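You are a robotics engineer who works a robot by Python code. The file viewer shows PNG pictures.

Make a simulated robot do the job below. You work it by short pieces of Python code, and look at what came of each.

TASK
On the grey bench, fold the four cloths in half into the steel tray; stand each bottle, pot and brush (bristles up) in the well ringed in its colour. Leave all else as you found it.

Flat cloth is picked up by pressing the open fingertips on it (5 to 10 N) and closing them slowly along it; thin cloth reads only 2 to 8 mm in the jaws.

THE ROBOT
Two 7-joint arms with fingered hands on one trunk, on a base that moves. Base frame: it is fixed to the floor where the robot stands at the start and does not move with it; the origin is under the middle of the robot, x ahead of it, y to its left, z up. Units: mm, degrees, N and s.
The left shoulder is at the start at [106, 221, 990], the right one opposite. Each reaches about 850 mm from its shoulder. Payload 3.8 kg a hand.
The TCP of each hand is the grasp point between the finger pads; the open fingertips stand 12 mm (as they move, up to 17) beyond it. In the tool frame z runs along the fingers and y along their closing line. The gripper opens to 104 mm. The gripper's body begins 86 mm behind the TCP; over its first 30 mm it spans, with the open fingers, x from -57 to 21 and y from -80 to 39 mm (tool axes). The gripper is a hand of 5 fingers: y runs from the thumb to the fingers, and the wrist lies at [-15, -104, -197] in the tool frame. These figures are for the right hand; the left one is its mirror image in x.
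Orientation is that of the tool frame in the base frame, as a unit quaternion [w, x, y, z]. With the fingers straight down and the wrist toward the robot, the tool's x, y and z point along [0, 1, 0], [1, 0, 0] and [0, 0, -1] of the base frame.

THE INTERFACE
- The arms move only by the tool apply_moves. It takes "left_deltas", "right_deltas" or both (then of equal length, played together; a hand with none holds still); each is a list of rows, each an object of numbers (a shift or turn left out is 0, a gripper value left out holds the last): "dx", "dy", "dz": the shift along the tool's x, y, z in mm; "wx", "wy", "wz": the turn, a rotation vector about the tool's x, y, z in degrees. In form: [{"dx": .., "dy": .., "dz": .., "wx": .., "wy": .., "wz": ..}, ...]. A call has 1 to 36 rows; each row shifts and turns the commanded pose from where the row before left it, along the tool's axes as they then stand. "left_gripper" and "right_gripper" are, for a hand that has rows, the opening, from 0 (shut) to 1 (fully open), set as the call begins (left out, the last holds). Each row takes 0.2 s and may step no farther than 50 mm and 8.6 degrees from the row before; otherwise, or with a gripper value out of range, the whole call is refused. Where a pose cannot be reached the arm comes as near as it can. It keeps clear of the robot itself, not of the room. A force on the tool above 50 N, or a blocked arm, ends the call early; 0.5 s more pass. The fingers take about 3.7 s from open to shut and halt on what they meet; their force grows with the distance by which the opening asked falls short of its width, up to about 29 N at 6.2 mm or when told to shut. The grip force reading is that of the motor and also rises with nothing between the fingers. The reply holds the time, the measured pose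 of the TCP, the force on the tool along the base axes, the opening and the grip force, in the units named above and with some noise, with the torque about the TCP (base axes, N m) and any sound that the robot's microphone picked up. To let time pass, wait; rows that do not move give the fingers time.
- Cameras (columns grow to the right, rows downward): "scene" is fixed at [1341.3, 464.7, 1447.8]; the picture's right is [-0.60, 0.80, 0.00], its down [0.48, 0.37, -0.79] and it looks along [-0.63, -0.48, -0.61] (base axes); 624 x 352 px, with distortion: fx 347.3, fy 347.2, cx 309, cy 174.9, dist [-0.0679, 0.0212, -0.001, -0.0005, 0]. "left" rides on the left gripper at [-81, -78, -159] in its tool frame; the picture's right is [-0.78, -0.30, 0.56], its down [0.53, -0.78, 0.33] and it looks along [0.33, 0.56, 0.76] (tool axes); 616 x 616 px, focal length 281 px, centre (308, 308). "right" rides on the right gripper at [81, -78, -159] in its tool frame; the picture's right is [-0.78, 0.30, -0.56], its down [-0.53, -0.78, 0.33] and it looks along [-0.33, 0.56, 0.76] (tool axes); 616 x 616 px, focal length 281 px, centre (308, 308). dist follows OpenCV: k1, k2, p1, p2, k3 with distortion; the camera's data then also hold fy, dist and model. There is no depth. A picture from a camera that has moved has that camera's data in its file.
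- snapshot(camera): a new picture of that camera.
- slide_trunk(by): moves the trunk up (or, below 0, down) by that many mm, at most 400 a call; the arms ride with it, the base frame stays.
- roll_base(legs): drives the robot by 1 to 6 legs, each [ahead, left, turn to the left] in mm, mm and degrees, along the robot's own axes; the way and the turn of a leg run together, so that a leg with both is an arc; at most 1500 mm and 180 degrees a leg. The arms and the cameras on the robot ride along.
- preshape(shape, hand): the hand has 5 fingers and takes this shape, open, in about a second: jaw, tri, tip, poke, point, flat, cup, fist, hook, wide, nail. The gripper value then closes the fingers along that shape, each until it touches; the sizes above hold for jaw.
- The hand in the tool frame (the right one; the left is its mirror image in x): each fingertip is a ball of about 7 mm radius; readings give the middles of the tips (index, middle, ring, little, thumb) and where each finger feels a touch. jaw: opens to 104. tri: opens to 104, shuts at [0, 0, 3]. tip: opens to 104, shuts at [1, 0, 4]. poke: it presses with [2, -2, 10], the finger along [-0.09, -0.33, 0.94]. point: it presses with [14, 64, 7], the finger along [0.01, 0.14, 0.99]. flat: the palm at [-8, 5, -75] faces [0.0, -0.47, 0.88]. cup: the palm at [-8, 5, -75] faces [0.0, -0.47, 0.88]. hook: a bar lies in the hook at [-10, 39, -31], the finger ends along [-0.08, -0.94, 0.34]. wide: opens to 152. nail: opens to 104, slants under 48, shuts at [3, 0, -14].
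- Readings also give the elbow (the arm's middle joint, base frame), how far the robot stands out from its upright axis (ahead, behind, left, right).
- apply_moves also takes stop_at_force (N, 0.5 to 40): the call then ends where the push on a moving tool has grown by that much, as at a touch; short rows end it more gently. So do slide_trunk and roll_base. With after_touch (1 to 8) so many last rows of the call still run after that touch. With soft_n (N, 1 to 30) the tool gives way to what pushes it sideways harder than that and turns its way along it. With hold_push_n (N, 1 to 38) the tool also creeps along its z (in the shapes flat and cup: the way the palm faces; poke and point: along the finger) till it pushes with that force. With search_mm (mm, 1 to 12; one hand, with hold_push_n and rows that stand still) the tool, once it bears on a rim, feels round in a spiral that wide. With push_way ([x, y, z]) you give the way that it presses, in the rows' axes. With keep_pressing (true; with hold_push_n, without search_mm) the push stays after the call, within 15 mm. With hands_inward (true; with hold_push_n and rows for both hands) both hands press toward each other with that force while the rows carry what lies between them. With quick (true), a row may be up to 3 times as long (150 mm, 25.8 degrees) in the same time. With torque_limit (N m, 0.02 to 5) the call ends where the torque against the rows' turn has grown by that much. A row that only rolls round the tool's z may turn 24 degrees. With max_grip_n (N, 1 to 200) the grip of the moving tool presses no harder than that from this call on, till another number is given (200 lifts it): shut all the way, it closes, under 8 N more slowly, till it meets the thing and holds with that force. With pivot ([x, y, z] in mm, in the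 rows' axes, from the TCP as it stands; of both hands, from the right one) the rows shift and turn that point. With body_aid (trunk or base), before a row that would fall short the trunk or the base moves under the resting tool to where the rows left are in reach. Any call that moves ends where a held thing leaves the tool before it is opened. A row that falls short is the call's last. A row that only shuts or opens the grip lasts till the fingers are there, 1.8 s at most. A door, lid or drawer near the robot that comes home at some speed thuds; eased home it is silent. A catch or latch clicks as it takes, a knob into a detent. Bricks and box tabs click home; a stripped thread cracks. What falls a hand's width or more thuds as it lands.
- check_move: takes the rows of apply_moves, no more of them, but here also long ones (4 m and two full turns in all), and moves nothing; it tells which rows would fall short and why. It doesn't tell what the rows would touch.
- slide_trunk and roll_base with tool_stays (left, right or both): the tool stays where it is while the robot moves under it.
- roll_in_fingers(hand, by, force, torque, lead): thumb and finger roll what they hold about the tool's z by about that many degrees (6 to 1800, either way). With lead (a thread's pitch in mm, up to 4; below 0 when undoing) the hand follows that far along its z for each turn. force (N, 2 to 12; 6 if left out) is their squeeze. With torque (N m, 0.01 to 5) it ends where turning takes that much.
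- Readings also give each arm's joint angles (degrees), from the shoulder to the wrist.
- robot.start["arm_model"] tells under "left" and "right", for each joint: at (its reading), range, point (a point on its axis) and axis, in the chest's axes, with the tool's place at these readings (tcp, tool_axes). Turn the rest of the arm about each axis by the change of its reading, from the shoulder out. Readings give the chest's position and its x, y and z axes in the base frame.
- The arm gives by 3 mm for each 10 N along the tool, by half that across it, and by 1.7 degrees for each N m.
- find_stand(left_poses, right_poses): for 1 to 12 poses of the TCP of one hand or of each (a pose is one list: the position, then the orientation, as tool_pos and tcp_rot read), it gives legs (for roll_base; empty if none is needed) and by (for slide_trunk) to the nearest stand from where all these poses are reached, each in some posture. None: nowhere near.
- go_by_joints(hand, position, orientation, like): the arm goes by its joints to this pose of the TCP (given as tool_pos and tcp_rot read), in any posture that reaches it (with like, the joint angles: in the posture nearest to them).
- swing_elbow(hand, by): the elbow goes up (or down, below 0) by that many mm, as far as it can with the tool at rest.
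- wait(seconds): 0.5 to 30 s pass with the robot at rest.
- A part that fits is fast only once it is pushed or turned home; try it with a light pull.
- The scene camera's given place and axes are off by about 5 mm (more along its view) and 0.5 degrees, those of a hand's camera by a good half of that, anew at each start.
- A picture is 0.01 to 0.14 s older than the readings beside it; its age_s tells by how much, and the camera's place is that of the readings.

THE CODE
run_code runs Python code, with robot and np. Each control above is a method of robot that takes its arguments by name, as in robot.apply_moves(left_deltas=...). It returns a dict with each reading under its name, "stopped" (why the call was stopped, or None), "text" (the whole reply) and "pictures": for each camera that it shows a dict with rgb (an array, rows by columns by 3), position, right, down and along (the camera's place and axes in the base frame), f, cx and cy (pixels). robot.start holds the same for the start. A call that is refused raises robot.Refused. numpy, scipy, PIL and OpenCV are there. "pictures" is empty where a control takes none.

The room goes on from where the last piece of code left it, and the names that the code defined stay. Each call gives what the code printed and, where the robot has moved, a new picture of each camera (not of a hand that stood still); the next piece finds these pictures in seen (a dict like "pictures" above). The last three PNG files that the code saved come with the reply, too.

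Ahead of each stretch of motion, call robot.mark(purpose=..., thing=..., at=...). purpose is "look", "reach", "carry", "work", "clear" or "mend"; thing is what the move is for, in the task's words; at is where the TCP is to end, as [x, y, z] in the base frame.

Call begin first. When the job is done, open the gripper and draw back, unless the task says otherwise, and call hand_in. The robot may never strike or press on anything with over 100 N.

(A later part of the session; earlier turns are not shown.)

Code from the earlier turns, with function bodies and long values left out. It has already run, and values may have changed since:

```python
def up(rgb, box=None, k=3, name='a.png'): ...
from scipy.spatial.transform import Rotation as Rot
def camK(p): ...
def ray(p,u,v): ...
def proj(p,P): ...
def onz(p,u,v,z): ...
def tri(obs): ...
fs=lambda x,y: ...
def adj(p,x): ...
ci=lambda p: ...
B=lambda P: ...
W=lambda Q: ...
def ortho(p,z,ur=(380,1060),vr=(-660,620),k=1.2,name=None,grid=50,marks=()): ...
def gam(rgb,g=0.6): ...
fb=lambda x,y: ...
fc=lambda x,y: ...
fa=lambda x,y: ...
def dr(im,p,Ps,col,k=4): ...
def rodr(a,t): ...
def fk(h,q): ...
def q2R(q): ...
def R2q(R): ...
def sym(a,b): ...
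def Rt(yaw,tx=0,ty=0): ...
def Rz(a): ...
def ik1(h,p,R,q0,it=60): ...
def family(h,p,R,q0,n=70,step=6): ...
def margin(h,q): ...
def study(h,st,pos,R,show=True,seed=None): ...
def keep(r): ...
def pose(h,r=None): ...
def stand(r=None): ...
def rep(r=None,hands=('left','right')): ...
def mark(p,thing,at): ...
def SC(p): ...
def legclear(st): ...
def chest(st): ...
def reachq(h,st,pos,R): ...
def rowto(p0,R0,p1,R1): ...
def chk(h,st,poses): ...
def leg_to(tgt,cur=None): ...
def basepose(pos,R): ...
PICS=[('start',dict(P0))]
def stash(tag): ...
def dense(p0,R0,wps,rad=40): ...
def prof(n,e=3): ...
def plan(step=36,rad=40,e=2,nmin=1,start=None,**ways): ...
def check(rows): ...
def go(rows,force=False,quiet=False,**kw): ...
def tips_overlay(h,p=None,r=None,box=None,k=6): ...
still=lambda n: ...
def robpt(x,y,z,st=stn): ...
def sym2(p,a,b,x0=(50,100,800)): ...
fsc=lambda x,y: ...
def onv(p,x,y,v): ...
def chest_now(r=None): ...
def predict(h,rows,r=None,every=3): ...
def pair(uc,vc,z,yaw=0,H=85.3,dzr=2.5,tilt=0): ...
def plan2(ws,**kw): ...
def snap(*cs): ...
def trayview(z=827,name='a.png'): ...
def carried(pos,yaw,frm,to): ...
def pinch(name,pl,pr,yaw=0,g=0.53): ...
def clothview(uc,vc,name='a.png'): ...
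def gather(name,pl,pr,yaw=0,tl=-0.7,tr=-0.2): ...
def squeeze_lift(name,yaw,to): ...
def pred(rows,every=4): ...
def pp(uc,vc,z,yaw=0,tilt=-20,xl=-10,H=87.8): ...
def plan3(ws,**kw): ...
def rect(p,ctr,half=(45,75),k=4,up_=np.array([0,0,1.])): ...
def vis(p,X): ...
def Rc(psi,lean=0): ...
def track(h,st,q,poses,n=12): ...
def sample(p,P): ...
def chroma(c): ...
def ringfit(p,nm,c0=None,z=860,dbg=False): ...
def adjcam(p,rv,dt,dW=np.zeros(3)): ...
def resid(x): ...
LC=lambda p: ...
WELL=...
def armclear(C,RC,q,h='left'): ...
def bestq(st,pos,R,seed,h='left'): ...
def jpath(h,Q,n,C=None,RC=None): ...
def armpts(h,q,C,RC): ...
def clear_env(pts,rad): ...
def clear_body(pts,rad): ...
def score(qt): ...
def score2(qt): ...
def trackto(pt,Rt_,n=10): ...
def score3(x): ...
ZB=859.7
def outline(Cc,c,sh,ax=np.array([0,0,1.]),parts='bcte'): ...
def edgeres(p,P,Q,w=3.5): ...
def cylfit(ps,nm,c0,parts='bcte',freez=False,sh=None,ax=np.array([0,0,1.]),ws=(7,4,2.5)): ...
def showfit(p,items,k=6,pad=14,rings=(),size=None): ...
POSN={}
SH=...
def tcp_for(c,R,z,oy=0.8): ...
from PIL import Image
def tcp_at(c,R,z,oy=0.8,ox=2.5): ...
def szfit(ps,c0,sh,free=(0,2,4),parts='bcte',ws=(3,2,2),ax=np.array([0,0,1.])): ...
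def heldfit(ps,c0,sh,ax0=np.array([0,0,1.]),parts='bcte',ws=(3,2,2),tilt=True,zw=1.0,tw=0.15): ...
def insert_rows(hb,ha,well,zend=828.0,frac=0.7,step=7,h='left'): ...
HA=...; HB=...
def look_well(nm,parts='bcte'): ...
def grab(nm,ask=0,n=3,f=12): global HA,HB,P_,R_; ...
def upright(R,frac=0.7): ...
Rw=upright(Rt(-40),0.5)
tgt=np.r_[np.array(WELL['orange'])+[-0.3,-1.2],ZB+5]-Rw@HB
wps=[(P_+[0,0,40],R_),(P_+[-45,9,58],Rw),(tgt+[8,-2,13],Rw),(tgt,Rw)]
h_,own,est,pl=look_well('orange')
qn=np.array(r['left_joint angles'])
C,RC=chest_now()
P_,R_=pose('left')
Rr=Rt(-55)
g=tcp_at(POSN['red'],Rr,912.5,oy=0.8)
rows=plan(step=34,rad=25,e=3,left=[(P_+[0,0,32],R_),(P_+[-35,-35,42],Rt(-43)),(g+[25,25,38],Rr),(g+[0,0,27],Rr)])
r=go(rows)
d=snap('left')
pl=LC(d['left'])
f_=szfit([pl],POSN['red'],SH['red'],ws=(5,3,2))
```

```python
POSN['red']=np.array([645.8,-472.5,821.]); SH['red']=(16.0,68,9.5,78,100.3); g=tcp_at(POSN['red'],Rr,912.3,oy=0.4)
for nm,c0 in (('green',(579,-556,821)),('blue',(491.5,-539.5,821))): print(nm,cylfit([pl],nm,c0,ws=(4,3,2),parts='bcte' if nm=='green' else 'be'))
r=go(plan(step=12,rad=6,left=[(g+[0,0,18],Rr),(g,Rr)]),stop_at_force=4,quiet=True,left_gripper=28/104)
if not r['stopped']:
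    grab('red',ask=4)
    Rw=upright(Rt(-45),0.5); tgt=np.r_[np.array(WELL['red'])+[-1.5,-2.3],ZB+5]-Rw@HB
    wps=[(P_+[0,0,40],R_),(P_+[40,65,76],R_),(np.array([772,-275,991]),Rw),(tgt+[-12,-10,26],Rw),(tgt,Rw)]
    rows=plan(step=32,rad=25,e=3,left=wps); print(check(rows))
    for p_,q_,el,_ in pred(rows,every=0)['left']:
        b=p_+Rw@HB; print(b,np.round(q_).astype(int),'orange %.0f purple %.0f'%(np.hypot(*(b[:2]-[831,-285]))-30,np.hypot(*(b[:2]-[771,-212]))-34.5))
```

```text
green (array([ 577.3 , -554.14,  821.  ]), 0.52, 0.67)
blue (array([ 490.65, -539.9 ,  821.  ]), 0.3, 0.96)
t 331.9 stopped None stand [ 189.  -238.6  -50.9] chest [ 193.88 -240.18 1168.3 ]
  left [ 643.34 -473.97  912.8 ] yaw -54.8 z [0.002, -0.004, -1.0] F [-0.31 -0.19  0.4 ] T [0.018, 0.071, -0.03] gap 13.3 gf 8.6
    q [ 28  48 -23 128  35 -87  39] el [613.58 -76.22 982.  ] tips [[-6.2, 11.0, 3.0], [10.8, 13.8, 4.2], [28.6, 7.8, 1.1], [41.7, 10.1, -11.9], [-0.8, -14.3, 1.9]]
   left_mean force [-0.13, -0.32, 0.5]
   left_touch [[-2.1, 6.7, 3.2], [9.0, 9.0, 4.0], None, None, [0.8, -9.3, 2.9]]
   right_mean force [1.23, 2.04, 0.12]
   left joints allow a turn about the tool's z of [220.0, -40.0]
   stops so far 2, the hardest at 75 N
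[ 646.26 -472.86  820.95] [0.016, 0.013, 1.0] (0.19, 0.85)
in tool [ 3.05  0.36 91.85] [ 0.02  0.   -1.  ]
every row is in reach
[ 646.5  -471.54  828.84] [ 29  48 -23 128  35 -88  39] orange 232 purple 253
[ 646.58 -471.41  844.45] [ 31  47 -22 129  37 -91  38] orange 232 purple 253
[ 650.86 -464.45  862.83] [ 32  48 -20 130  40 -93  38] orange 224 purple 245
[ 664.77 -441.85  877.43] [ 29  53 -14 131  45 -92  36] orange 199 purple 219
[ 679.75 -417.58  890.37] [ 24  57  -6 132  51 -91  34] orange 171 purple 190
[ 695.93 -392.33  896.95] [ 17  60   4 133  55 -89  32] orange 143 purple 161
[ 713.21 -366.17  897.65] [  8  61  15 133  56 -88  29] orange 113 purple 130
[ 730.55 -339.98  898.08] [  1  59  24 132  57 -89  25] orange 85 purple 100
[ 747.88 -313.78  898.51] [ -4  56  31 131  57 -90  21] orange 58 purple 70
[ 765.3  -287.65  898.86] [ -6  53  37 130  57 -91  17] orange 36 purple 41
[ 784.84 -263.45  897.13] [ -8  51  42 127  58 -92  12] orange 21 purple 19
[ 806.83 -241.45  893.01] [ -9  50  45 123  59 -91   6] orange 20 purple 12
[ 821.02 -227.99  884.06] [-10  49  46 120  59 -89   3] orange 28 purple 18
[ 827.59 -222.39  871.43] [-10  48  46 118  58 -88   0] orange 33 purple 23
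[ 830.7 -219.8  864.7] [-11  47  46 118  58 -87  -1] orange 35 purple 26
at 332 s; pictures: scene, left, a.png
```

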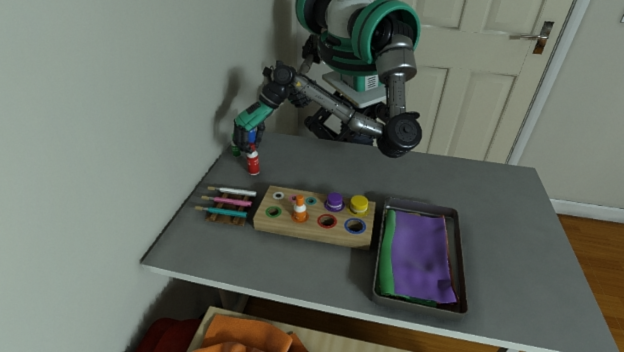

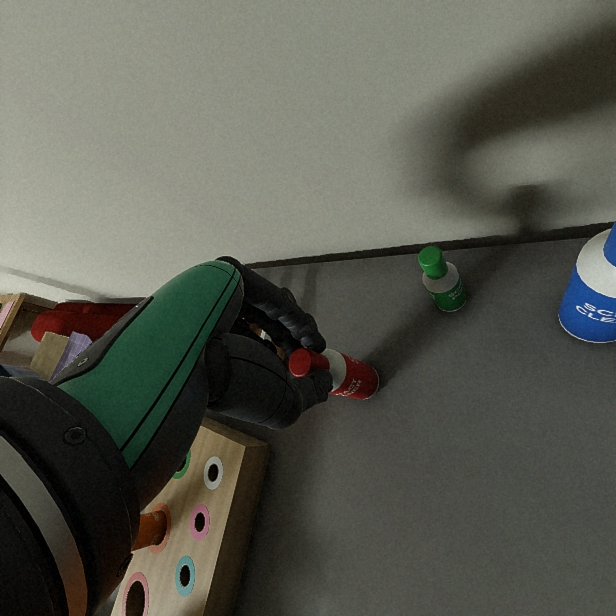

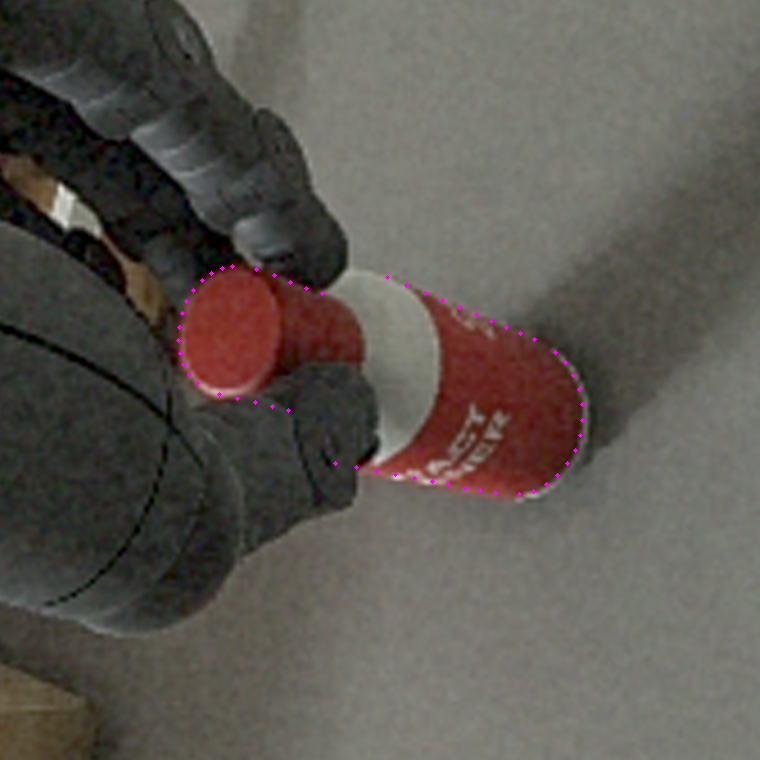

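```python
mark('carry','red bottle',tgt-[0,0,34])
r=go(rows)
h_,own,est,pl=look_well('red')
```

```text
t 335.4 stopped None stand [ 189.  -238.6  -50.9] chest [ 193.92 -240.09 1168.3 ]
  left [ 829.01 -222.59  956.2 ] yaw -45.3 z [0.006, 0.009, -1.0] F [-0.16 -0.36 -0.1 ] T [0.057, 0.064, -0.019] gap 12.5 gf 12.4
    q [ -9  46  45 117  57 -88  -2] el [547.09  33.7  979.1 ] tips [[-6.2, 11.0, 3.0], [12.1, 14.7, 4.8], [28.6, 7.8, 1.1], [41.7, 10.1, -11.9], [0.3, -13.5, 2.1]]
   left_touch [[-3.2, 6.6, 2.6], [8.7, 9.4, 4.2], None, None, [2.0, -8.3, 2.0]]
   left joints allow a turn about the tool's z of [110.0, -70.0]
   stops so far 2, the hardest at 75 N
  white [-1.16 -1.87] dr 0.01 share 1.00 rms 0.12
  pink [-0.95 -1.89] dr -0.08 share 1.00 rms 0.14
  teal [-0.73 -2.07] dr -0.30 share 1.00 rms 0.07
  purple [-0.76 -2.26] dr -0.08 share 1.00 rms 0.18
  yellow [-0.21 -1.82] dr 0.63 share 0.93 rms 0.66
  green [-1.2  -1.79] dr -0.11 share 1.00 rms 0.12
  orange [-1.17 -1.95] dr -0.33 share 0.71 rms 0.20
  red [-1.17 -2.3 ] dr -0.43 share 0.88 rms 0.35
  blue [-1.21 -2.94] dr 0.14 share 1.00 rms 0.08
expected [ 832.02 -219.85  864.39] [0.01, 0.002, 1.0] seen [ 829.97 -219.93  864.29] [0.039, -0.002, 0.999] (0.16, 0.78) well own [ 831.03 -219.8 ] by others [ 831.15 -219.48]
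at 335 s; pictures: scene, left, a.png
```

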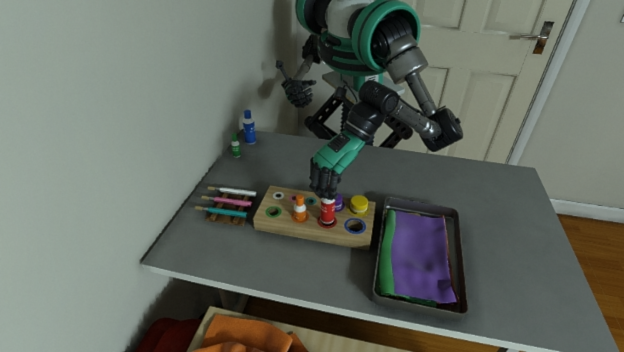

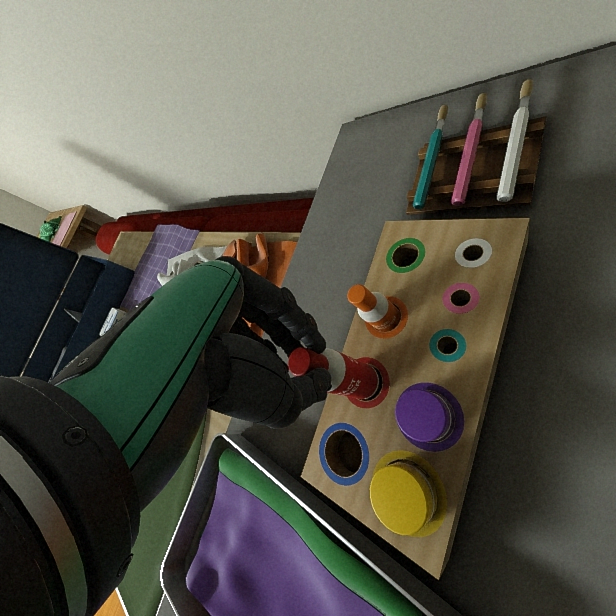

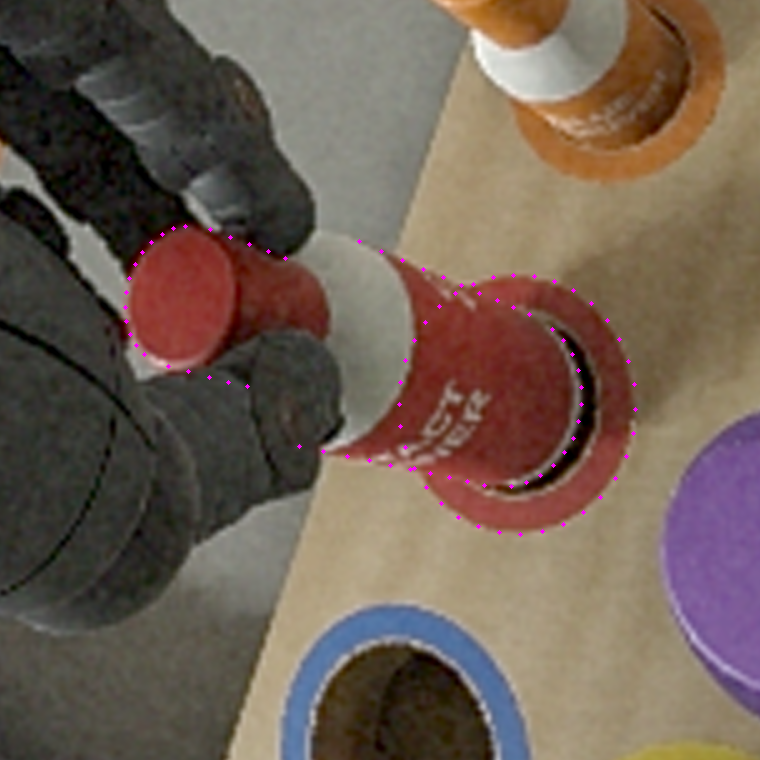

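```python
rows=insert_rows(h_[0]+[0.3,0,0],h_[1],np.array([831.05,-219.75]),frac=0.5,step=5,zend=828.5)
r=go(rows,stop_at_force=3.0)
P_,R_=pose('left'); zb=(P_+R_@HB)[2]; print('bottom z',zb)
if zb<834:
    mark('clear','red bottle',P_+[0,0,30])
    r=keep(robot.apply_moves(left_deltas=still(2),left_gripper=34/104)); print(r['left_finger_gap'],r.get('left_touch'))
    POSN['blue']=np.array([490.7,-539.9,821.]); POSN['green']=np.array([577.3,-554.2,821.])
    P_,R_=pose('left'); Rb=Rt(-75,0,-2); g=tcp_at(POSN['blue'],Rb,927.5,oy=0.4)
    rows=plan(step=38,rad=25,e=3,left=[(P_+[0,0,32],R_),(P_+[-35,-32,44],Rt(-48)),(g+[30,28,38],Rb),(g+[0,0,27],Rb)])
    print(check(rows)); o=pred(rows,every=2)
```

```text
t 338.0 stopped stopped in row 9 (left hand): the force on the tool changed by as much as was asked; the commanded pose now lies on the row's line, as far along as the tool got stand [ 189.  -238.5  -50.9] chest [ 193.88 -240.18 1168.3 ]
  left [ 827.99 -222.9   924.2 ] yaw -45.2 z [0.026, 0.005, -1.0] F [-0.49 -0.11 -0.1 ] T [0.007, 0.073, -0.029] gap 13.0 gf 11.8
    q [-11  42  44 118  54 -84  -4] el [527.49  34.72 965.2 ] tips [[-6.7, 10.8, 2.8], [11.5, 13.2, 4.1], [28.6, 7.8, 1.1], [41.7, 10.1, -11.9], [0.0, -14.5, 2.7]]
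   left_touch [[-2.9, 7.7, 2.7], [8.9, 9.8, 4.2], None, None, [2.7, -8.1, 4.2]]
   left joints allow a turn about the tool's z of [120.0, -70.0]
   stops so far 2, the hardest at 75 N
   stopped in row 9 (left hand) the force on the tool changed by as much as was asked; the commanded pose now lies on the row's line, as far along as the tool got
bottom z 832.4493618199608
35.4 None
every row is in reach
left 0 [ 828.03 -222.81  932.83] [-11  43  44 118  54 -85  -3] el [532.  35. 967.] wr [ 760. -139. 1129.]
left 2 [ 812.61 -236.91  961.19] [ -9  46  44 121  57 -89   0] el [545.  33. 976.] wr [ 749. -151. 1158.]
left 4 [ 760.89 -284.91  967.62] [ -7  47  38 129  57 -91   8] el [552.  27. 977.] wr [ 708. -194. 1165.]
left 6 [ 708.78 -333.73  967.16] [ -3  50  27 135  56 -90  15] el [566.  19. 983.] wr [ 665. -238. 1164.]
left 8 [ 656.66 -382.54  966.71] [  6  54  12 138  55 -89  24] el [593.  -1. 996.] wr [ 623. -282. 1164.]
left 10 [ 604.55 -431.35  966.25] [ 22  53  -9 139  51 -90  31] el [618. -45. 999.] wr [ 581. -328. 1163.]
left 12 [ 552.44 -480.16  965.8 ] [ 36  44 -26 137  45 -94  34] el [ 621. -111.  984.] wr [ 540. -375. 1163.]
left 14 [ 507.22 -522.47  961.34] [ 43  34 -37 133  39 -97  36] el [ 611. -166.  973.] wr [ 501. -416. 1158.]
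left 16 [ 488.3  -540.13  954.5 ] [ 44  30 -41 130  36 -97  38] el [ 603. -187.  969.] wr [ 482. -434. 1151.]
at 340 s; pictures: scene, left
```

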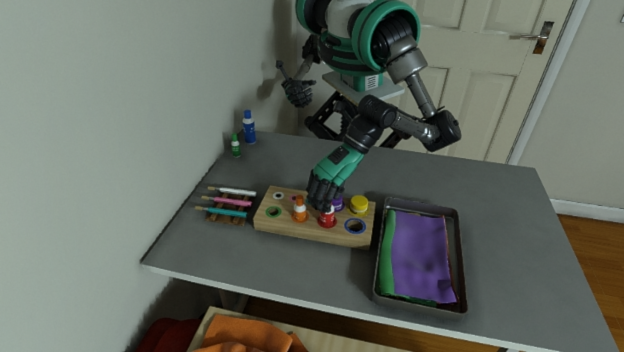

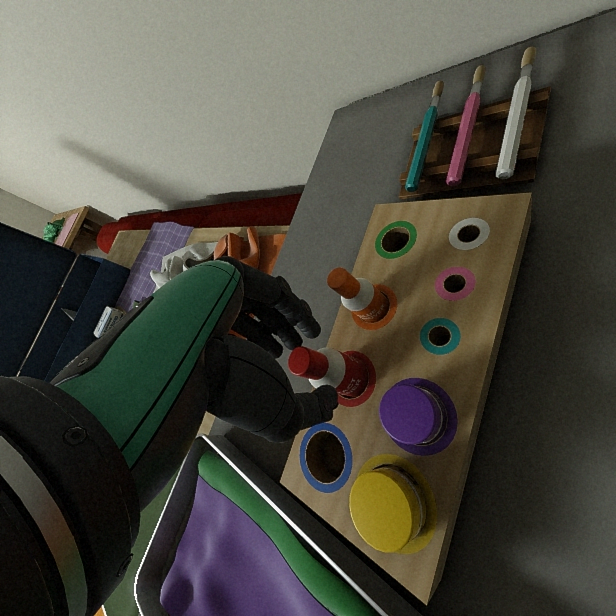

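```python
rows=plan(step=38,rad=40,e=3,left=[(P_+[0,0,34],R_),(P_+[-35,-38,44],Rt(-48)),(np.array([650,-420,967.]),Rt(-62)),(g+[34,22,38],Rb),(g+[0,0,27],Rb)])
mark('reach','blue bottle',g)
r=go(rows)
d=snap('left'); pl=LC(d['left']); f_=szfit([pl],POSN['blue'],SH['blue'],ws=(5,3,2)); print(f_,cylfit([pl],'blue',f_[0],ws=(3,2,2)))
Image.fromarray(showfit(pl,[(f_[0],f_[1])],pad=40)).save('a.png')
```

```text
t 343.4 stopped None stand [ 189.  -238.6  -50.9] chest [ 193.84 -240.27 1168.3 ]
  left [ 487.78 -539.57  953.9 ] yaw -75.0 z [-0.031, -0.008, -0.999] F [-0.4  -0.15  0.5 ] T [0.034, 0.067, -0.041] gap 35.4 gf 0.2
    q [ 43  29 -40 130  34 -98  36] el [ 598.63 -187.79  964.  ] tips [[-6.2, 23.9, 3.5], [11.3, 24.0, 3.6], [28.3, 25.2, 0.2], [41.8, 25.9, -11.6], [0.3, -25.4, 3.3]]
   left joints allow a turn about the tool's z of [220.0, -30.0]
   stops so far 2, the hardest at 75 N
(array([ 492.28, -540.34,  821.  ]), (np.float64(18.2), np.float64(81.0), np.float64(11.3), np.float64(94.0), np.float64(113.1)), 0.28, 0.78) (array([ 491.17, -540.15,  821.  ]), 0.49, 0.67)
at 343 s; pictures: scene, left, a.png
```

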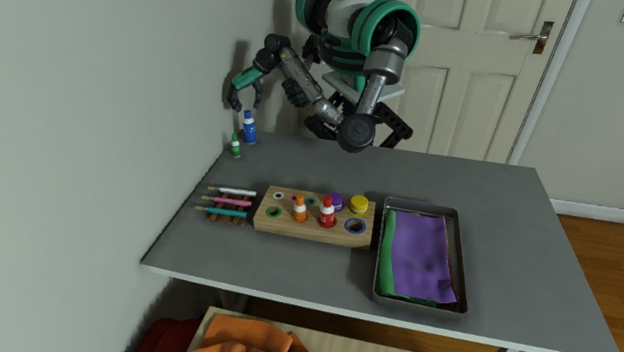

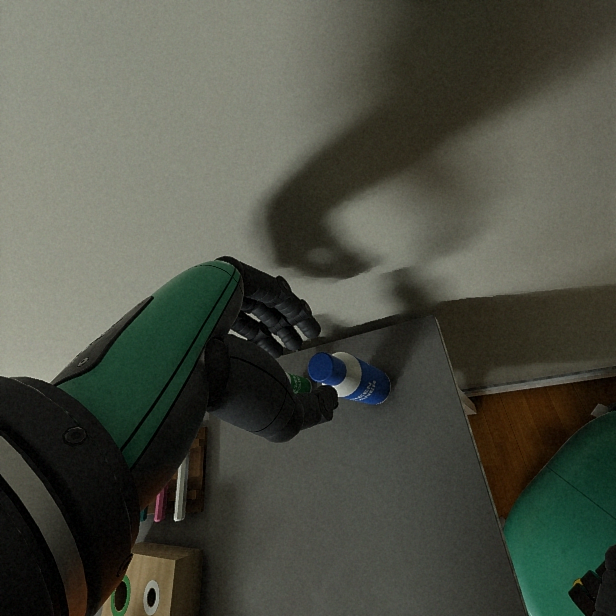

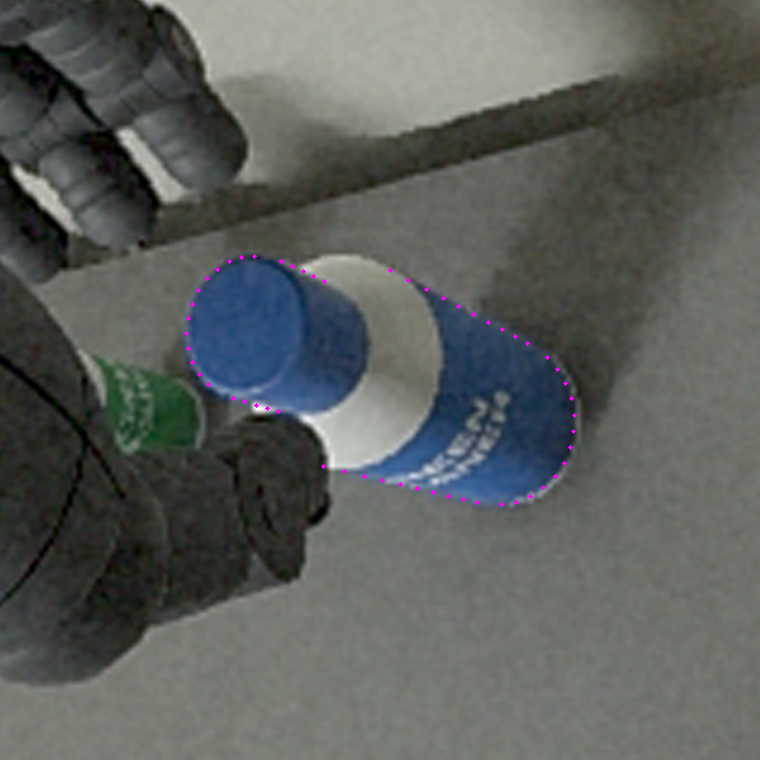

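```python
POSN['blue']=np.array([491.3,-540.2,821.]); SH['blue']=(17.6,81,10.9,94,114.5); g=tcp_at(POSN['blue'],Rb,927.0,oy=0.3)
r=go(plan(step=12,rad=6,left=[(g+[0,0,18],Rb),(g,Rb)]),stop_at_force=4,quiet=True,left_gripper=31/104)
if not r['stopped']:
    grab('blue',ask=6,f=14)
    Rw=upright(Rt(-45,0,-2),0.5); tgt=np.r_[np.array(WELL['blue'])+[-0.9,-2.7],ZB+5]-Rw@HB
    wps=[(P_+[3,5,40],R_),(P_+[55,55,79],R_),(np.array([675,-385,1006.]),Rt(-60,0,-2)),(np.array([775,-215,1007.]),Rw),(tgt+[-10,-7,32],Rw),(tgt,Rw)]
    rows=plan(step=36,rad=30,e=3,left=wps); print(check(rows))
    for p_,q_,el,_ in pred(rows,every=0)['left']:
        b=p_+Rw@HB; print(b,np.round(q_).astype(int),'orange %.0f red %.0f green %.0f yellow %.0f'%(np.hypot(*(b[:2]-[831,-285]))-32,np.hypot(*(b[:2]-[831,-220]))-34,np.hypot(*(b[:2]-[577,-554]))-30,np.hypot(*(b[:2]-[772,-153]))-39))
```

```text
t 346.5 stopped None stand [ 189.  -238.6  -50.9] chest [ 193.84 -240.27 1168.3 ]
  left [ 489.11 -541.26  926.  ] yaw -75.0 z [-0.033, -0.009, -0.999] F [-0.48 -0.33  0.4 ] T [0.041, 0.06, -0.031] gap 15.4 gf 9.5
    q [ 40  31 -42 130  32 -93  36] el [ 594.25 -172.89  957.1 ] tips [[-6.3, 14.2, 3.6], [11.5, 15.5, 4.0], [28.1, 8.6, -0.3], [42.4, 11.3, -12.6], [0.3, -16.2, 2.3]]
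   left_mean force [-0.33, -0.32, 0.66]
   left_touch [[-4.6, 9.1, 4.1], [8.7, 9.8, 3.4], None, None, [0.1, -9.8, 2.8]]
   right_mean force [1.14, 1.95, 0.13]
   left joints allow a turn about the tool's z of [220.0, -40.0]
   stops so far 2, the hardest at 75 N
[ 488.37 -540.9   821.01] [0.038, -0.006, 0.999] (0.32, 0.74)
in tool [  2.97  -0.6  104.95] [ 0.    0.02 -1.  ]
every row is in reach
[ 490.76 -539.54  829.61] [ 41  31 -41 130  33 -94  36] orange 393 red 433 green 57 yellow 439
[ 492.28 -537.19  846.58] [ 43  30 -40 131  35 -97  36] orange 390 red 430 green 56 yellow 436
[ 501.03 -528.05  866.11] [ 44  31 -37 132  38 -99  36] orange 378 red 417 green 50 yellow 424
[ 522.55 -507.31  883.09] [  43   35  -31  134   44 -101   34] orange 348 red 388 green 42 yellow 394
[ 545.69 -486.11  896.29] [  42   39  -24  136   49 -101   31] orange 317 red 356 green 45 yellow 364
[ 571.92 -464.88  900.22] [  38   43  -18  137   52 -100   31] orange 283 red 322 green 59 yellow 332
[ 599.4  -443.62  900.43] [ 33  47 -11 137  54 -98  30] orange 249 red 288 green 83 yellow 299
[ 626.88 -422.36  900.64] [ 27  51  -3 137  57 -97  28] orange 214 red 253 green 111 yellow 267
[ 654.33 -401.09  900.85] [ 21  53   5 136  58 -95  26] orange 179 red 219 green 141 yellow 236
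[ 678.53 -376.94  901.05] [ 14  54  14 135  60 -95  24] orange 146 red 185 green 174 yellow 204
[ 697.35 -348.07  901.23] [  7  53  23 135  60 -96  20] orange 116 red 151 green 209 yellow 170
[ 714.96 -318.13  901.41] [  2  50  32 135  61 -97  16] orange 89 red 118 green 243 yellow 136
[ 732.58 -288.19  901.58] [ -2  47  39 134  61 -99  12] orange 66 red 86 green 278 yellow 102
[ 750.19 -258.24  901.76] [  -4   45   45  132   61 -100    8] orange 53 red 55 green 313 yellow 68
[ 768.01 -228.46  901.81] [  -6   44   50  130   61 -101    5] orange 53 red 30 green 347 yellow 37
[ 788.02 -200.26  900.54] [  -6   43   55  126   61 -101    0] orange 63 red 13 green 382 yellow 11
[ 810.08 -173.57  898.03] [  -7   43   58  120   62 -100   -6] orange 81 red 17 green 416 yellow 4
[ 823.49 -158.88  888.04] [ -7  43  59 117  62 -99 -10] orange 94 red 28 green 436 yellow 13
[ 828.96 -154.68  872.81] [ -8  41  58 116  61 -97 -12] orange 98 red 31 green 442 yellow 18
[ 831.5 -152.9  864.7] [ -8  41  58 115  60 -96 -13] orange 100 red 33 green 445 yellow 21
at 347 s; pictures: scene, left, a.png
```

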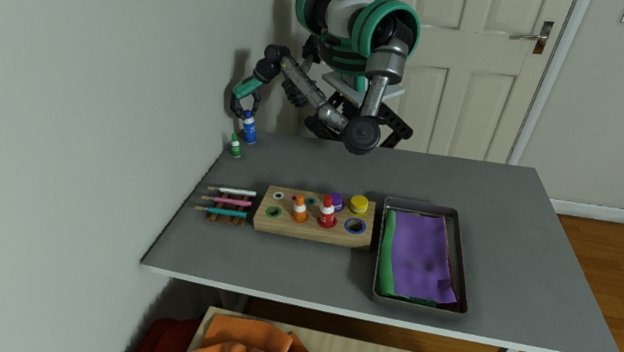

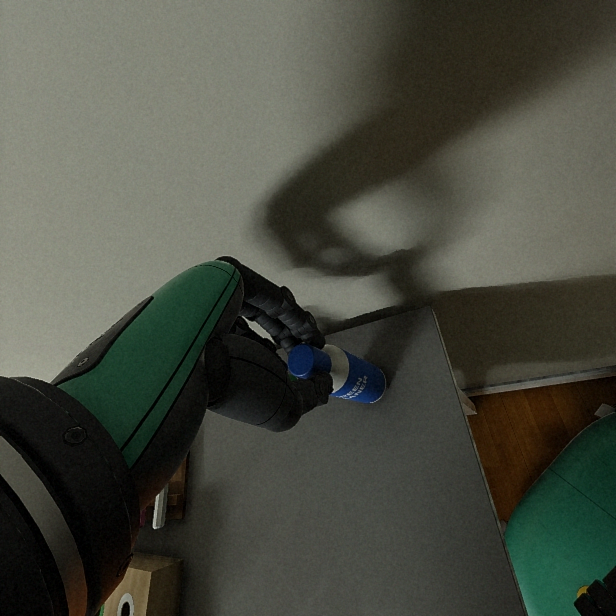

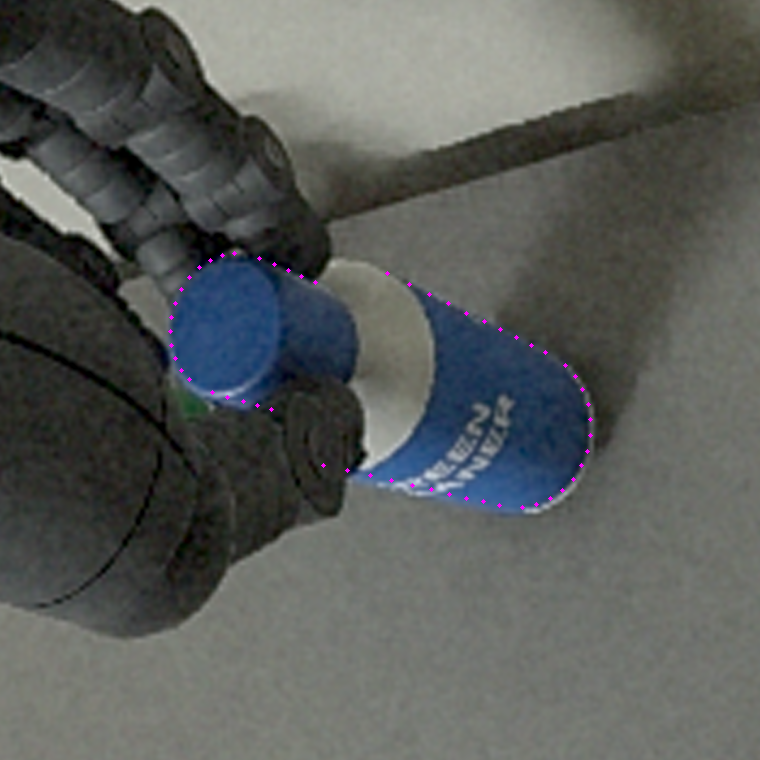

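```python
wps=[(P_+[3,5,40],R_),(P_+[55,55,79],R_),(np.array([675,-385,1006.]),Rt(-60,0,-2)),(np.array([772,-205,1008.]),Rw),(tgt+[-9,-5,36],Rw),(tgt,Rw)]
rows=plan(step=36,rad=30,e=3,left=wps)
mark('carry','blue bottle',tgt-[0,0,33])
r=go(rows)
h_,own,est,pl=look_well('blue')
```

```text
t 351.0 stopped None stand [ 189.  -238.6  -50.9] chest [ 193.97 -240.22 1167.7 ]
  left [ 829.9  -152.06  969.6 ] yaw -44.9 z [-0.008, -0.014, -1.0] F [-0.17 -0.14 -0.5 ] T [0.023, 0.034, -0.01] gap 14.5 gf 14.3
    q [ -9  41  58 115  61 -96 -13] el [528.26  33.5  963.1 ] tips [[-7.6, 12.6, 4.2], [11.6, 13.5, 4.1], [28.0, 8.6, 0.5], [42.7, 9.4, -12.2], [0.5, -15.4, 1.1]]
   left_touch [[-3.7, 9.3, 4.2], [8.3, 10.5, 4.2], None, None, [0.0, -9.7, 1.3]]
   left joints allow a turn about the tool's z of [110.0, -70.0]
   stops so far 2, the hardest at 75 N
  white [-0.48 -2.34] dr 0.07 share 1.00 rms 0.14
  pink [-0.26 -2.3 ] dr 0.07 share 1.00 rms 0.21
  teal [-0.15 -2.29] dr -0.27 share 1.00 rms 0.10
  purple [ 0.05 -2.52] dr 0.12 share 1.00 rms 0.40
  yellow [-0.09 -2.47] dr 0.22 share 0.89 rms 0.28
  green [-0.35 -2.38] dr -0.06 share 1.00 rms 0.13
  orange [-0.38 -2.28] dr -0.23 share 0.74 rms 0.23
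  red [-0.34 -2.27] dr -0.38 share 0.69 rms 0.19
  blue [-0.43 -2.58] dr 0.20 share 0.85 rms 0.37
expected [ 830.77 -150.96  864.62] [0.02, 0.003, 1.0] seen [ 829.76 -149.9   864.72] [0.031, -0.008, 0.999] (0.21, 0.77) well own [ 831.97 -152.78] by others [ 832.09 -152.52]
at 351 s; pictures: scene, left, a.png
```

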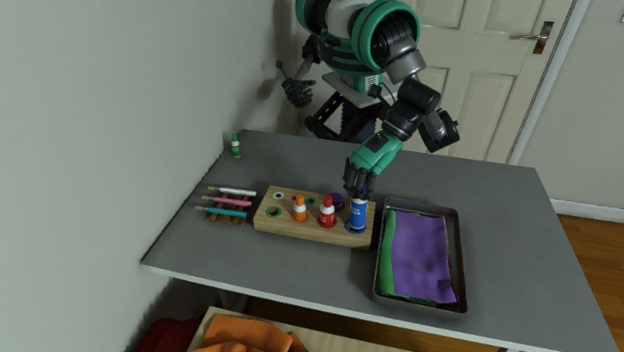

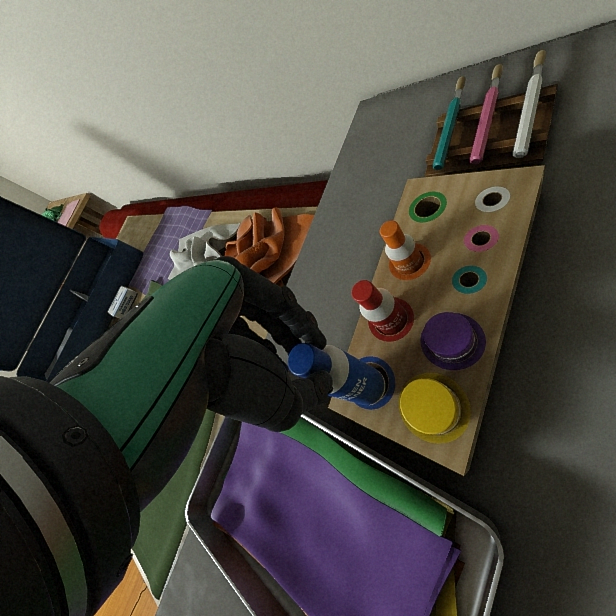

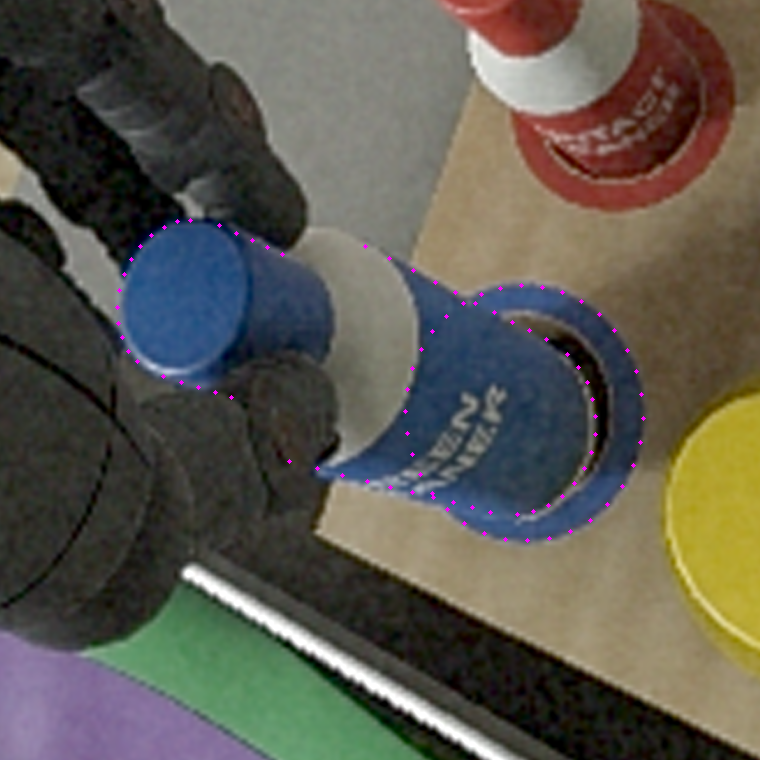

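```python
rows=insert_rows(h_[0],h_[1],np.array([832.0,-152.75]),frac=0.5,step=5,zend=828.5)
r=go(rows,stop_at_force=3.0)
P_,R_=pose('left'); zb=(P_+R_@HB)[2]; print('bottom z',zb)
def Rl(yaw,lean): return Rot.from_rotvec([-np.radians(lean),0,0]).as_matrix()@Rt(yaw)
if zb<834:
    mark('clear','blue bottle',P_+[0,0,30])
    r=keep(robot.apply_moves(left_deltas=still(2),left_gripper=34/104)); print(r['left_finger_gap'],r.get('left_touch'))
    P_,R_=pose('left'); Rg=Rl(-60,8); g=tcp_at(POSN['green'],Rg,893.0,oy=0.3)
    rows=plan(step=38,rad=30,e=3,left=[(P_+[0,0,32],R_),(P_+[-40,-50,38],Rt(-48)),(np.array([690,-385,955.]),Rl(-56,4)),(g+[14,28,42],Rg),(g+[0,3,26],Rg)])
    print(check(rows)); o=pred(rows,every=2)
    print('wall from pictures:'); pw=LC(PICS[-3][1]['left']); print(PICS[-3][0])
```

```text
t 353.5 stopped stopped in row 9 (left hand): the force on the tool changed by as much as was asked; the commanded pose now lies on the row's line, as far along as the tool got stand [ 189.  -238.5  -50.9] chest [ 193.97 -240.22 1167.7 ]
  left [ 830.52 -155.08  937.7 ] yaw -44.9 z [0.002, -0.022, -1.0] F [-0.44 -0.24  0.1 ] T [0.05, 0.078, -0.039] gap 14.8 gf 14.7
    q [-11  37  57 115  58 -91 -15] el [510.39  30.35 950.2 ] tips [[-7.6, 12.6, 4.2], [11.6, 13.5, 4.1], [28.0, 8.6, 0.5], [42.7, 9.4, -12.2], [-1.0, -14.7, 1.4]]
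   left_touch [[-5.1, 8.8, 4.1], [8.1, 9.9, 4.9], None, None, [-0.6, -9.9, 3.1]]
   left joints allow a turn about the tool's z of [120.0, -80.0]
   stops so far 2, the hardest at 75 N
   stopped in row 9 (left hand) the force on the tool changed by as much as was asked; the commanded pose now lies on the row's line, as far along as the tool got
bottom z 832.7264545684369
33.6 None
every row is in reach
left 0 [ 830.52 -155.08  946.53] [-10  38  57 115  59 -92 -14] el [515.  31. 953.] wr [ 767.  -66. 1142.]
left 2 [ 816.34 -172.8   971.53] [ -9  40  56 119  60 -96 -10] el [526.  31. 960.] wr [ 754.  -84. 1167.]
left 4 [ 775.21 -232.47  972.29] [ -8  40  48 128  58 -96  -1] el [529.  25. 957.] wr [ 718. -141. 1169.]
left 6 [ 739.75 -295.94  965.1 ] [ -5  42  36 133  55 -92   7] el [538.  15. 956.] wr [ 687. -197. 1159.]
left 8 [ 704.3  -359.41  957.9 ] [  1  44  21 135  49 -89  16] el [559.  -3. 960.] wr [ 656. -254. 1149.]
left 10 [ 664.86 -420.27  950.02] [ 11  45   4 136  42 -87  25] el [579. -34. 960.] wr [ 621. -308. 1138.]
left 12 [ 622.72 -479.37  941.68] [ 22  40 -14 134  33 -88  32] el [586. -82. 950.] wr [ 581. -360. 1126.]
left 14 [ 586.95 -530.74  931.67] [ 29  33 -25 129  24 -88  35] el [ 579. -129.  938.] wr [ 548. -406. 1113.]
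left 16 [ 574.98 -551.69  919.  ] [ 30  30 -30 126  21 -87  36] el [ 573. -146.  933.] wr [ 536. -427. 1101.]
wall from pictures:
343.4
at 355 s; pictures: scene, left
```

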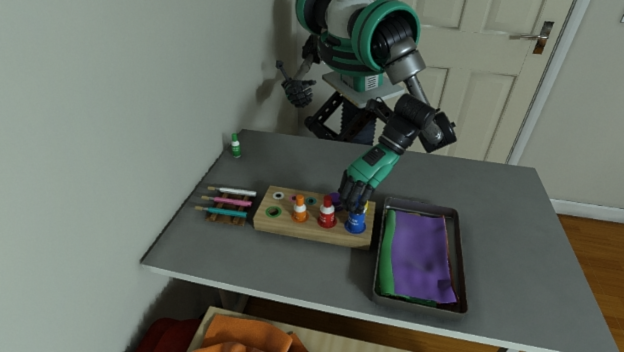

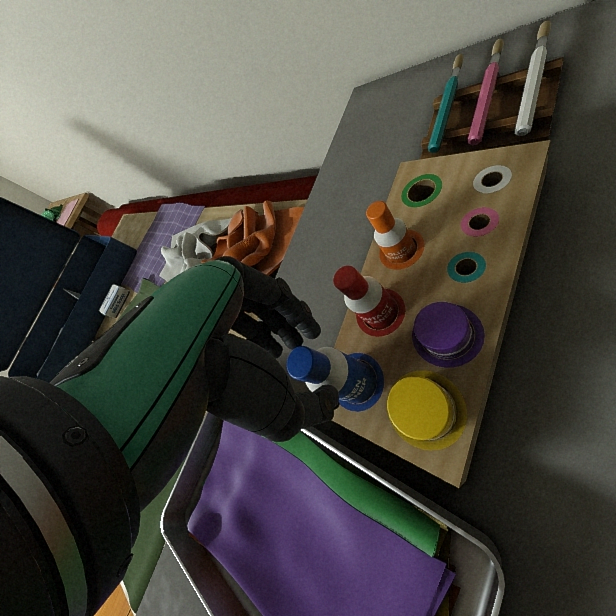

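```python
rows=plan(step=38,rad=30,e=3,left=[(P_+[0,0,36],R_),(P_+[-40,-50,40],Rt(-48)),(np.array([690,-385,955.]),Rl(-56,4)),(g+[14,28,42],Rg),(g+[0,3,26],Rg)])
mark('reach','green bottle',g)
r=go(rows)
d=snap('left'); pl=LC(d['left']); f_=szfit([pl],POSN['green'],SH['green'],ws=(5,3,2)); print(f_,cylfit([pl],'green',f_[0],ws=(3,2,2)))
Image.fromarray(showfit(pl,[(f_[0],f_[1])],pad=40)).save('a.png')
```

```text
t 359.1 stopped None stand [ 189.  -238.6  -50.9] chest [ 193.84 -240.27 1167.7 ]
  left [ 574.59 -551.83  917.7 ] yaw -59.8 z [0.005, -0.138, -0.99] F [-0.2  -0.46  0.5 ] T [0.073, 0.073, -0.026] gap 33.6 gf 0.1
    q [ 29  29 -29 126  20 -87  35] el [ 567.25 -147.6   930.1 ] tips [[-5.4, 23.7, 4.0], [11.4, 23.5, 3.8], [28.0, 24.1, -0.4], [42.3, 26.5, -11.9], [0.4, -25.8, 3.0]]
   left joints allow a turn about the tool's z of [220.0, -60.0]
   stops so far 2, the hardest at 75 N
(array([ 577.67, -554.13,  821.  ]), (np.float64(10.7), np.float64(48.0), np.float64(6.8), np.float64(59.0), np.float64(81.5)), 0.22, 0.81) (array([ 578.37, -554.54,  821.  ]), 0.4, 0.74)
at 359 s; pictures: scene, left, a.png
```

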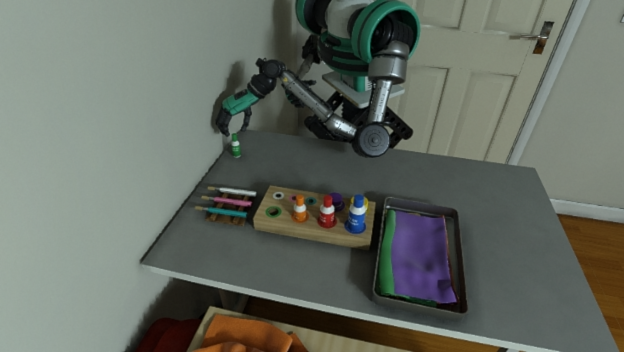

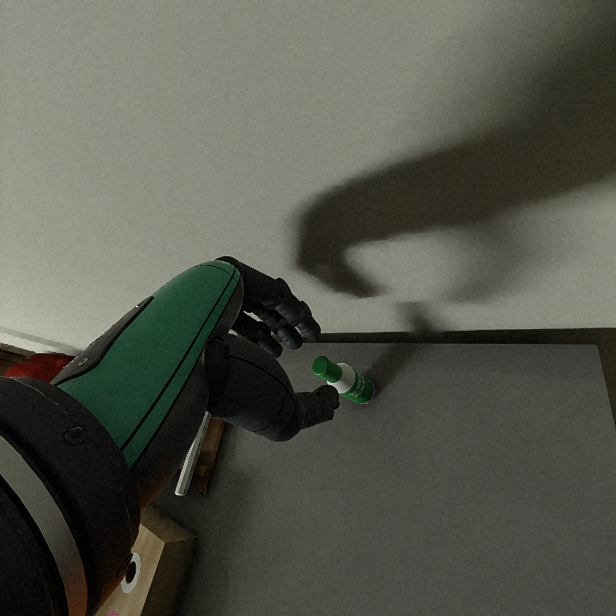

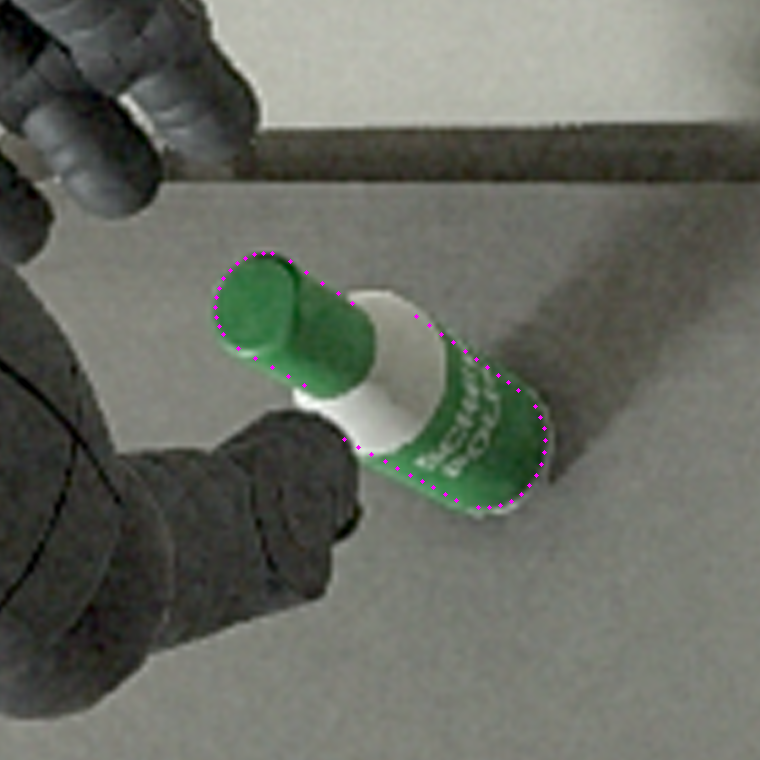

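```python
POSN['green']=np.array([577.7,-554.2,821.]); SH['green']=(11.6,48,6.9,59,81.2); g=tcp_at(POSN['green'],Rg,893.3,oy=0.3)
r=go(plan(step=12,rad=6,left=[(g+[0,0,17],Rg),(g,Rg)]),stop_at_force=4,quiet=True,left_gripper=24/104)
if not r['stopped']:
    grab('green',ask=0,f=11)
    Rw=upright(Rz(15)@R_,0.6); tgt=np.r_[np.array(WELL['green'])+[-1.7,-1.0],ZB+5]-Rw@HB
    wps=[(P_+[2,4,36],R_),(P_+[50,45,66],R_),(tgt+[-50,-40,24],Rw),(tgt+[-6,-5,16],Rw),(tgt,Rw)]
    rows=plan(step=34,rad=28,e=3,left=wps); print(check(rows))
    for p_,q_,el,_ in pred(rows,every=0)['left']:
        b=p_+Rw@HB; print(b,np.round(q_).astype(int),np.round(el))
```

```text
t 362.1 stopped None stand [ 189.  -238.6  -50.9] chest [ 193.8  -240.37 1167.7 ]
  left [ 574.94 -553.96  893.  ] yaw -59.7 z [-0.005, -0.14, -0.99] F [-0.31 -0.19  0.5 ] T [0.042, 0.082, -0.024] gap 5.5 gf 8.2
    q [ 27  29 -30 124  18 -83  35] el [ 562.   -137.56  925.1 ] tips [[-5.5, 10.4, 4.1], [11.4, 12.1, 4.9], [28.5, 5.7, 0.2], [43.3, 7.1, -11.7], [-1.3, -10.4, 2.6]]
   left_mean force [-0.19, -0.43, 0.57]
   left_touch [[-2.6, 6.7, 3.1], [7.1, 7.7, 4.2], None, None, [0.6, -4.1, 2.9]]
   right_mean force [1.23, 2.16, -0.02]
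   left joints allow a turn about the tool's z of [220.0, -70.0]
   stops so far 2, the hardest at 75 N
[ 576.78 -555.98  821.02] [0.043, 0.018, 0.999] (0.26, 0.82)
in tool [ 5.94 -5.9  71.54] [-0.03  0.12 -0.99]
every row is in reach
[ 579.28 -553.27  829.47] [ 27  29 -29 125  19 -84  35] [ 563. -140.  926.]
[ 580.67 -551.06  845.85] [ 29  29 -28 126  20 -87  35] [ 568. -146.  930.]
[ 590.87 -541.63  863.18] [ 30  30 -26 127  24 -89  34] [ 575. -144.  935.]
[ 614.03 -521.86  877.65] [ 29  34 -20 129  29 -89  31] [ 584. -127.  943.]
[ 638.72 -501.65  886.25] [ 27  37 -15 129  33 -89  30] [ 590. -109.  949.]
[ 665.23 -480.99  887.47] [ 24  40  -9 129  35 -88  29] [592. -90. 954.]
[ 691.98 -460.27  887.75] [ 21  42  -4 129  37 -87  28] [592. -71. 958.]
[ 718.72 -439.55  888.04] [ 17  44   1 128  39 -85  26] [591. -55. 963.]
[ 745.46 -418.83  888.33] [ 15  46   6 126  40 -84  25] [589. -42. 967.]
[ 772.16 -398.1   888.18] [ 12  47  11 124  41 -83  23] [587. -31. 970.]
[ 798.57 -377.3   885.32] [  9  47  16 121  44 -81  19] [584. -22. 972.]
[ 818.21 -361.68  881.73] [  8  48  19 118  46 -79  15] [582. -16. 974.]
[ 827.25 -354.38  872.3 ] [  6  47  20 116  46 -78  13] [578. -13. 971.]
[ 830.1 -352.   864.7] [  6  47  21 115  46 -77  12] [575. -11. 969.]
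at 362 s; pictures: scene, left, a.png
```

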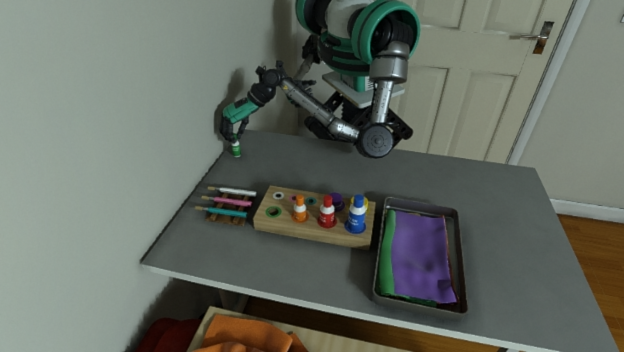

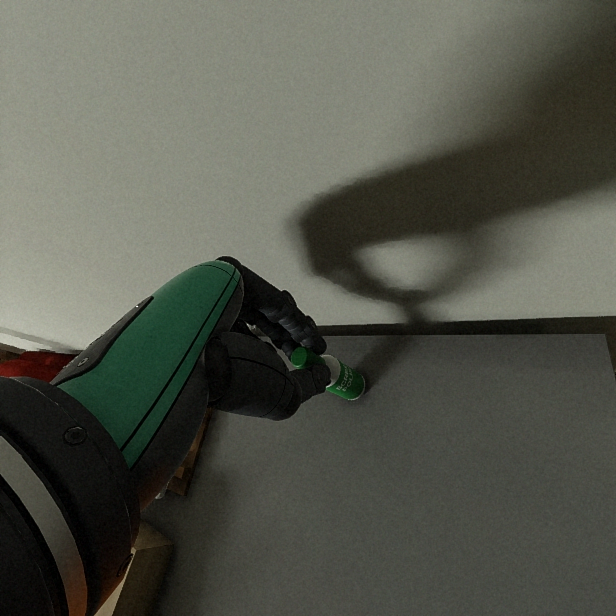

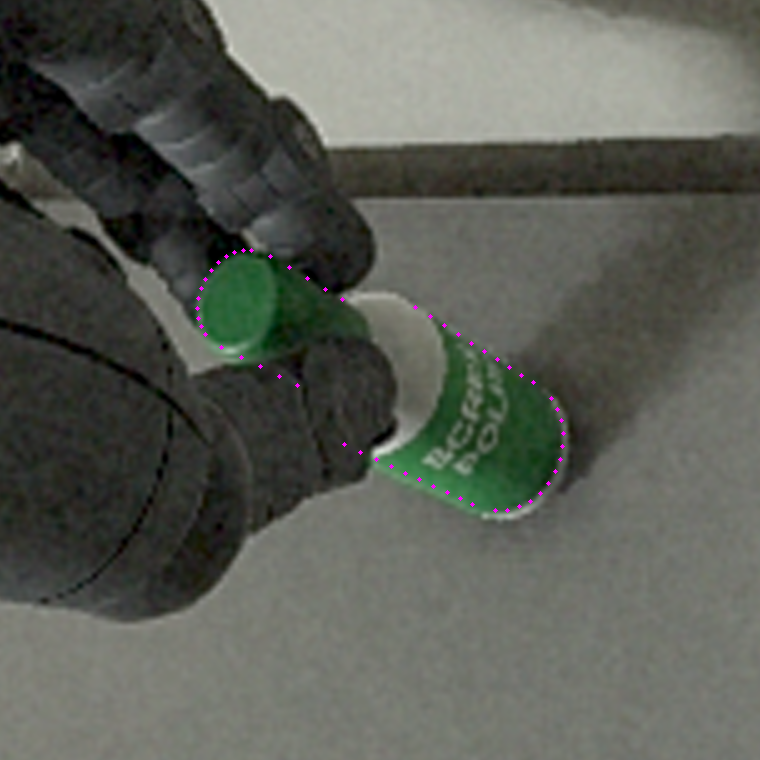

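```python
mark('carry','green bottle',tgt-[0,0,33])
r=go(rows)
h_,own,est,pl=look_well('green')
```

```text
t 365.4 stopped None stand [ 189.  -238.6  -50.9] chest [ 193.84 -240.27 1167.7 ]
  left [ 826.35 -352.19  938.2 ] yaw -44.8 z [0.054, -0.116, -0.992] F [-0.49 -0.11  0.3 ] T [-0.002, 0.091, -0.039] gap 5.2 gf 7.6
    q [  6  46  20 116  46 -78  12] el [575.43 -15.22 967.  ] tips [[-6.2, 9.3, 4.0], [11.4, 11.7, 3.9], [28.5, 5.7, 0.2], [43.3, 7.1, -11.7], [0.5, -10.2, 2.7]]
   left_touch [[-1.8, 6.0, 3.3], [8.2, 7.5, 4.1], None, None, [1.6, -5.4, 4.1]]
   left joints allow a turn about the tool's z of [190.0, -70.0]
   stops so far 2, the hardest at 75 N
  white [-1.21 -1.32] dr -0.07 share 0.99 rms 0.09
  pink [-0.99 -1.59] dr -0.13 share 1.00 rms 0.11
  teal [-0.85 -2.12] dr -0.31 share 1.00 rms 0.06
  green [-1.29 -1.44] dr -0.10 share 0.86 rms 0.37
  orange [-1.5  -2.11] dr -0.36 share 0.67 rms 0.24
expected [ 830.25 -352.17  866.28] [0.014, 0.008, 1.0] seen [ 830.66 -352.18  866.28] [0.001, 0.011, 1.0] (0.18, 0.83) well own [ 830.51 -352.44] by others [ 830.81 -352.59]
at 365 s; pictures: scene, left, a.png
```

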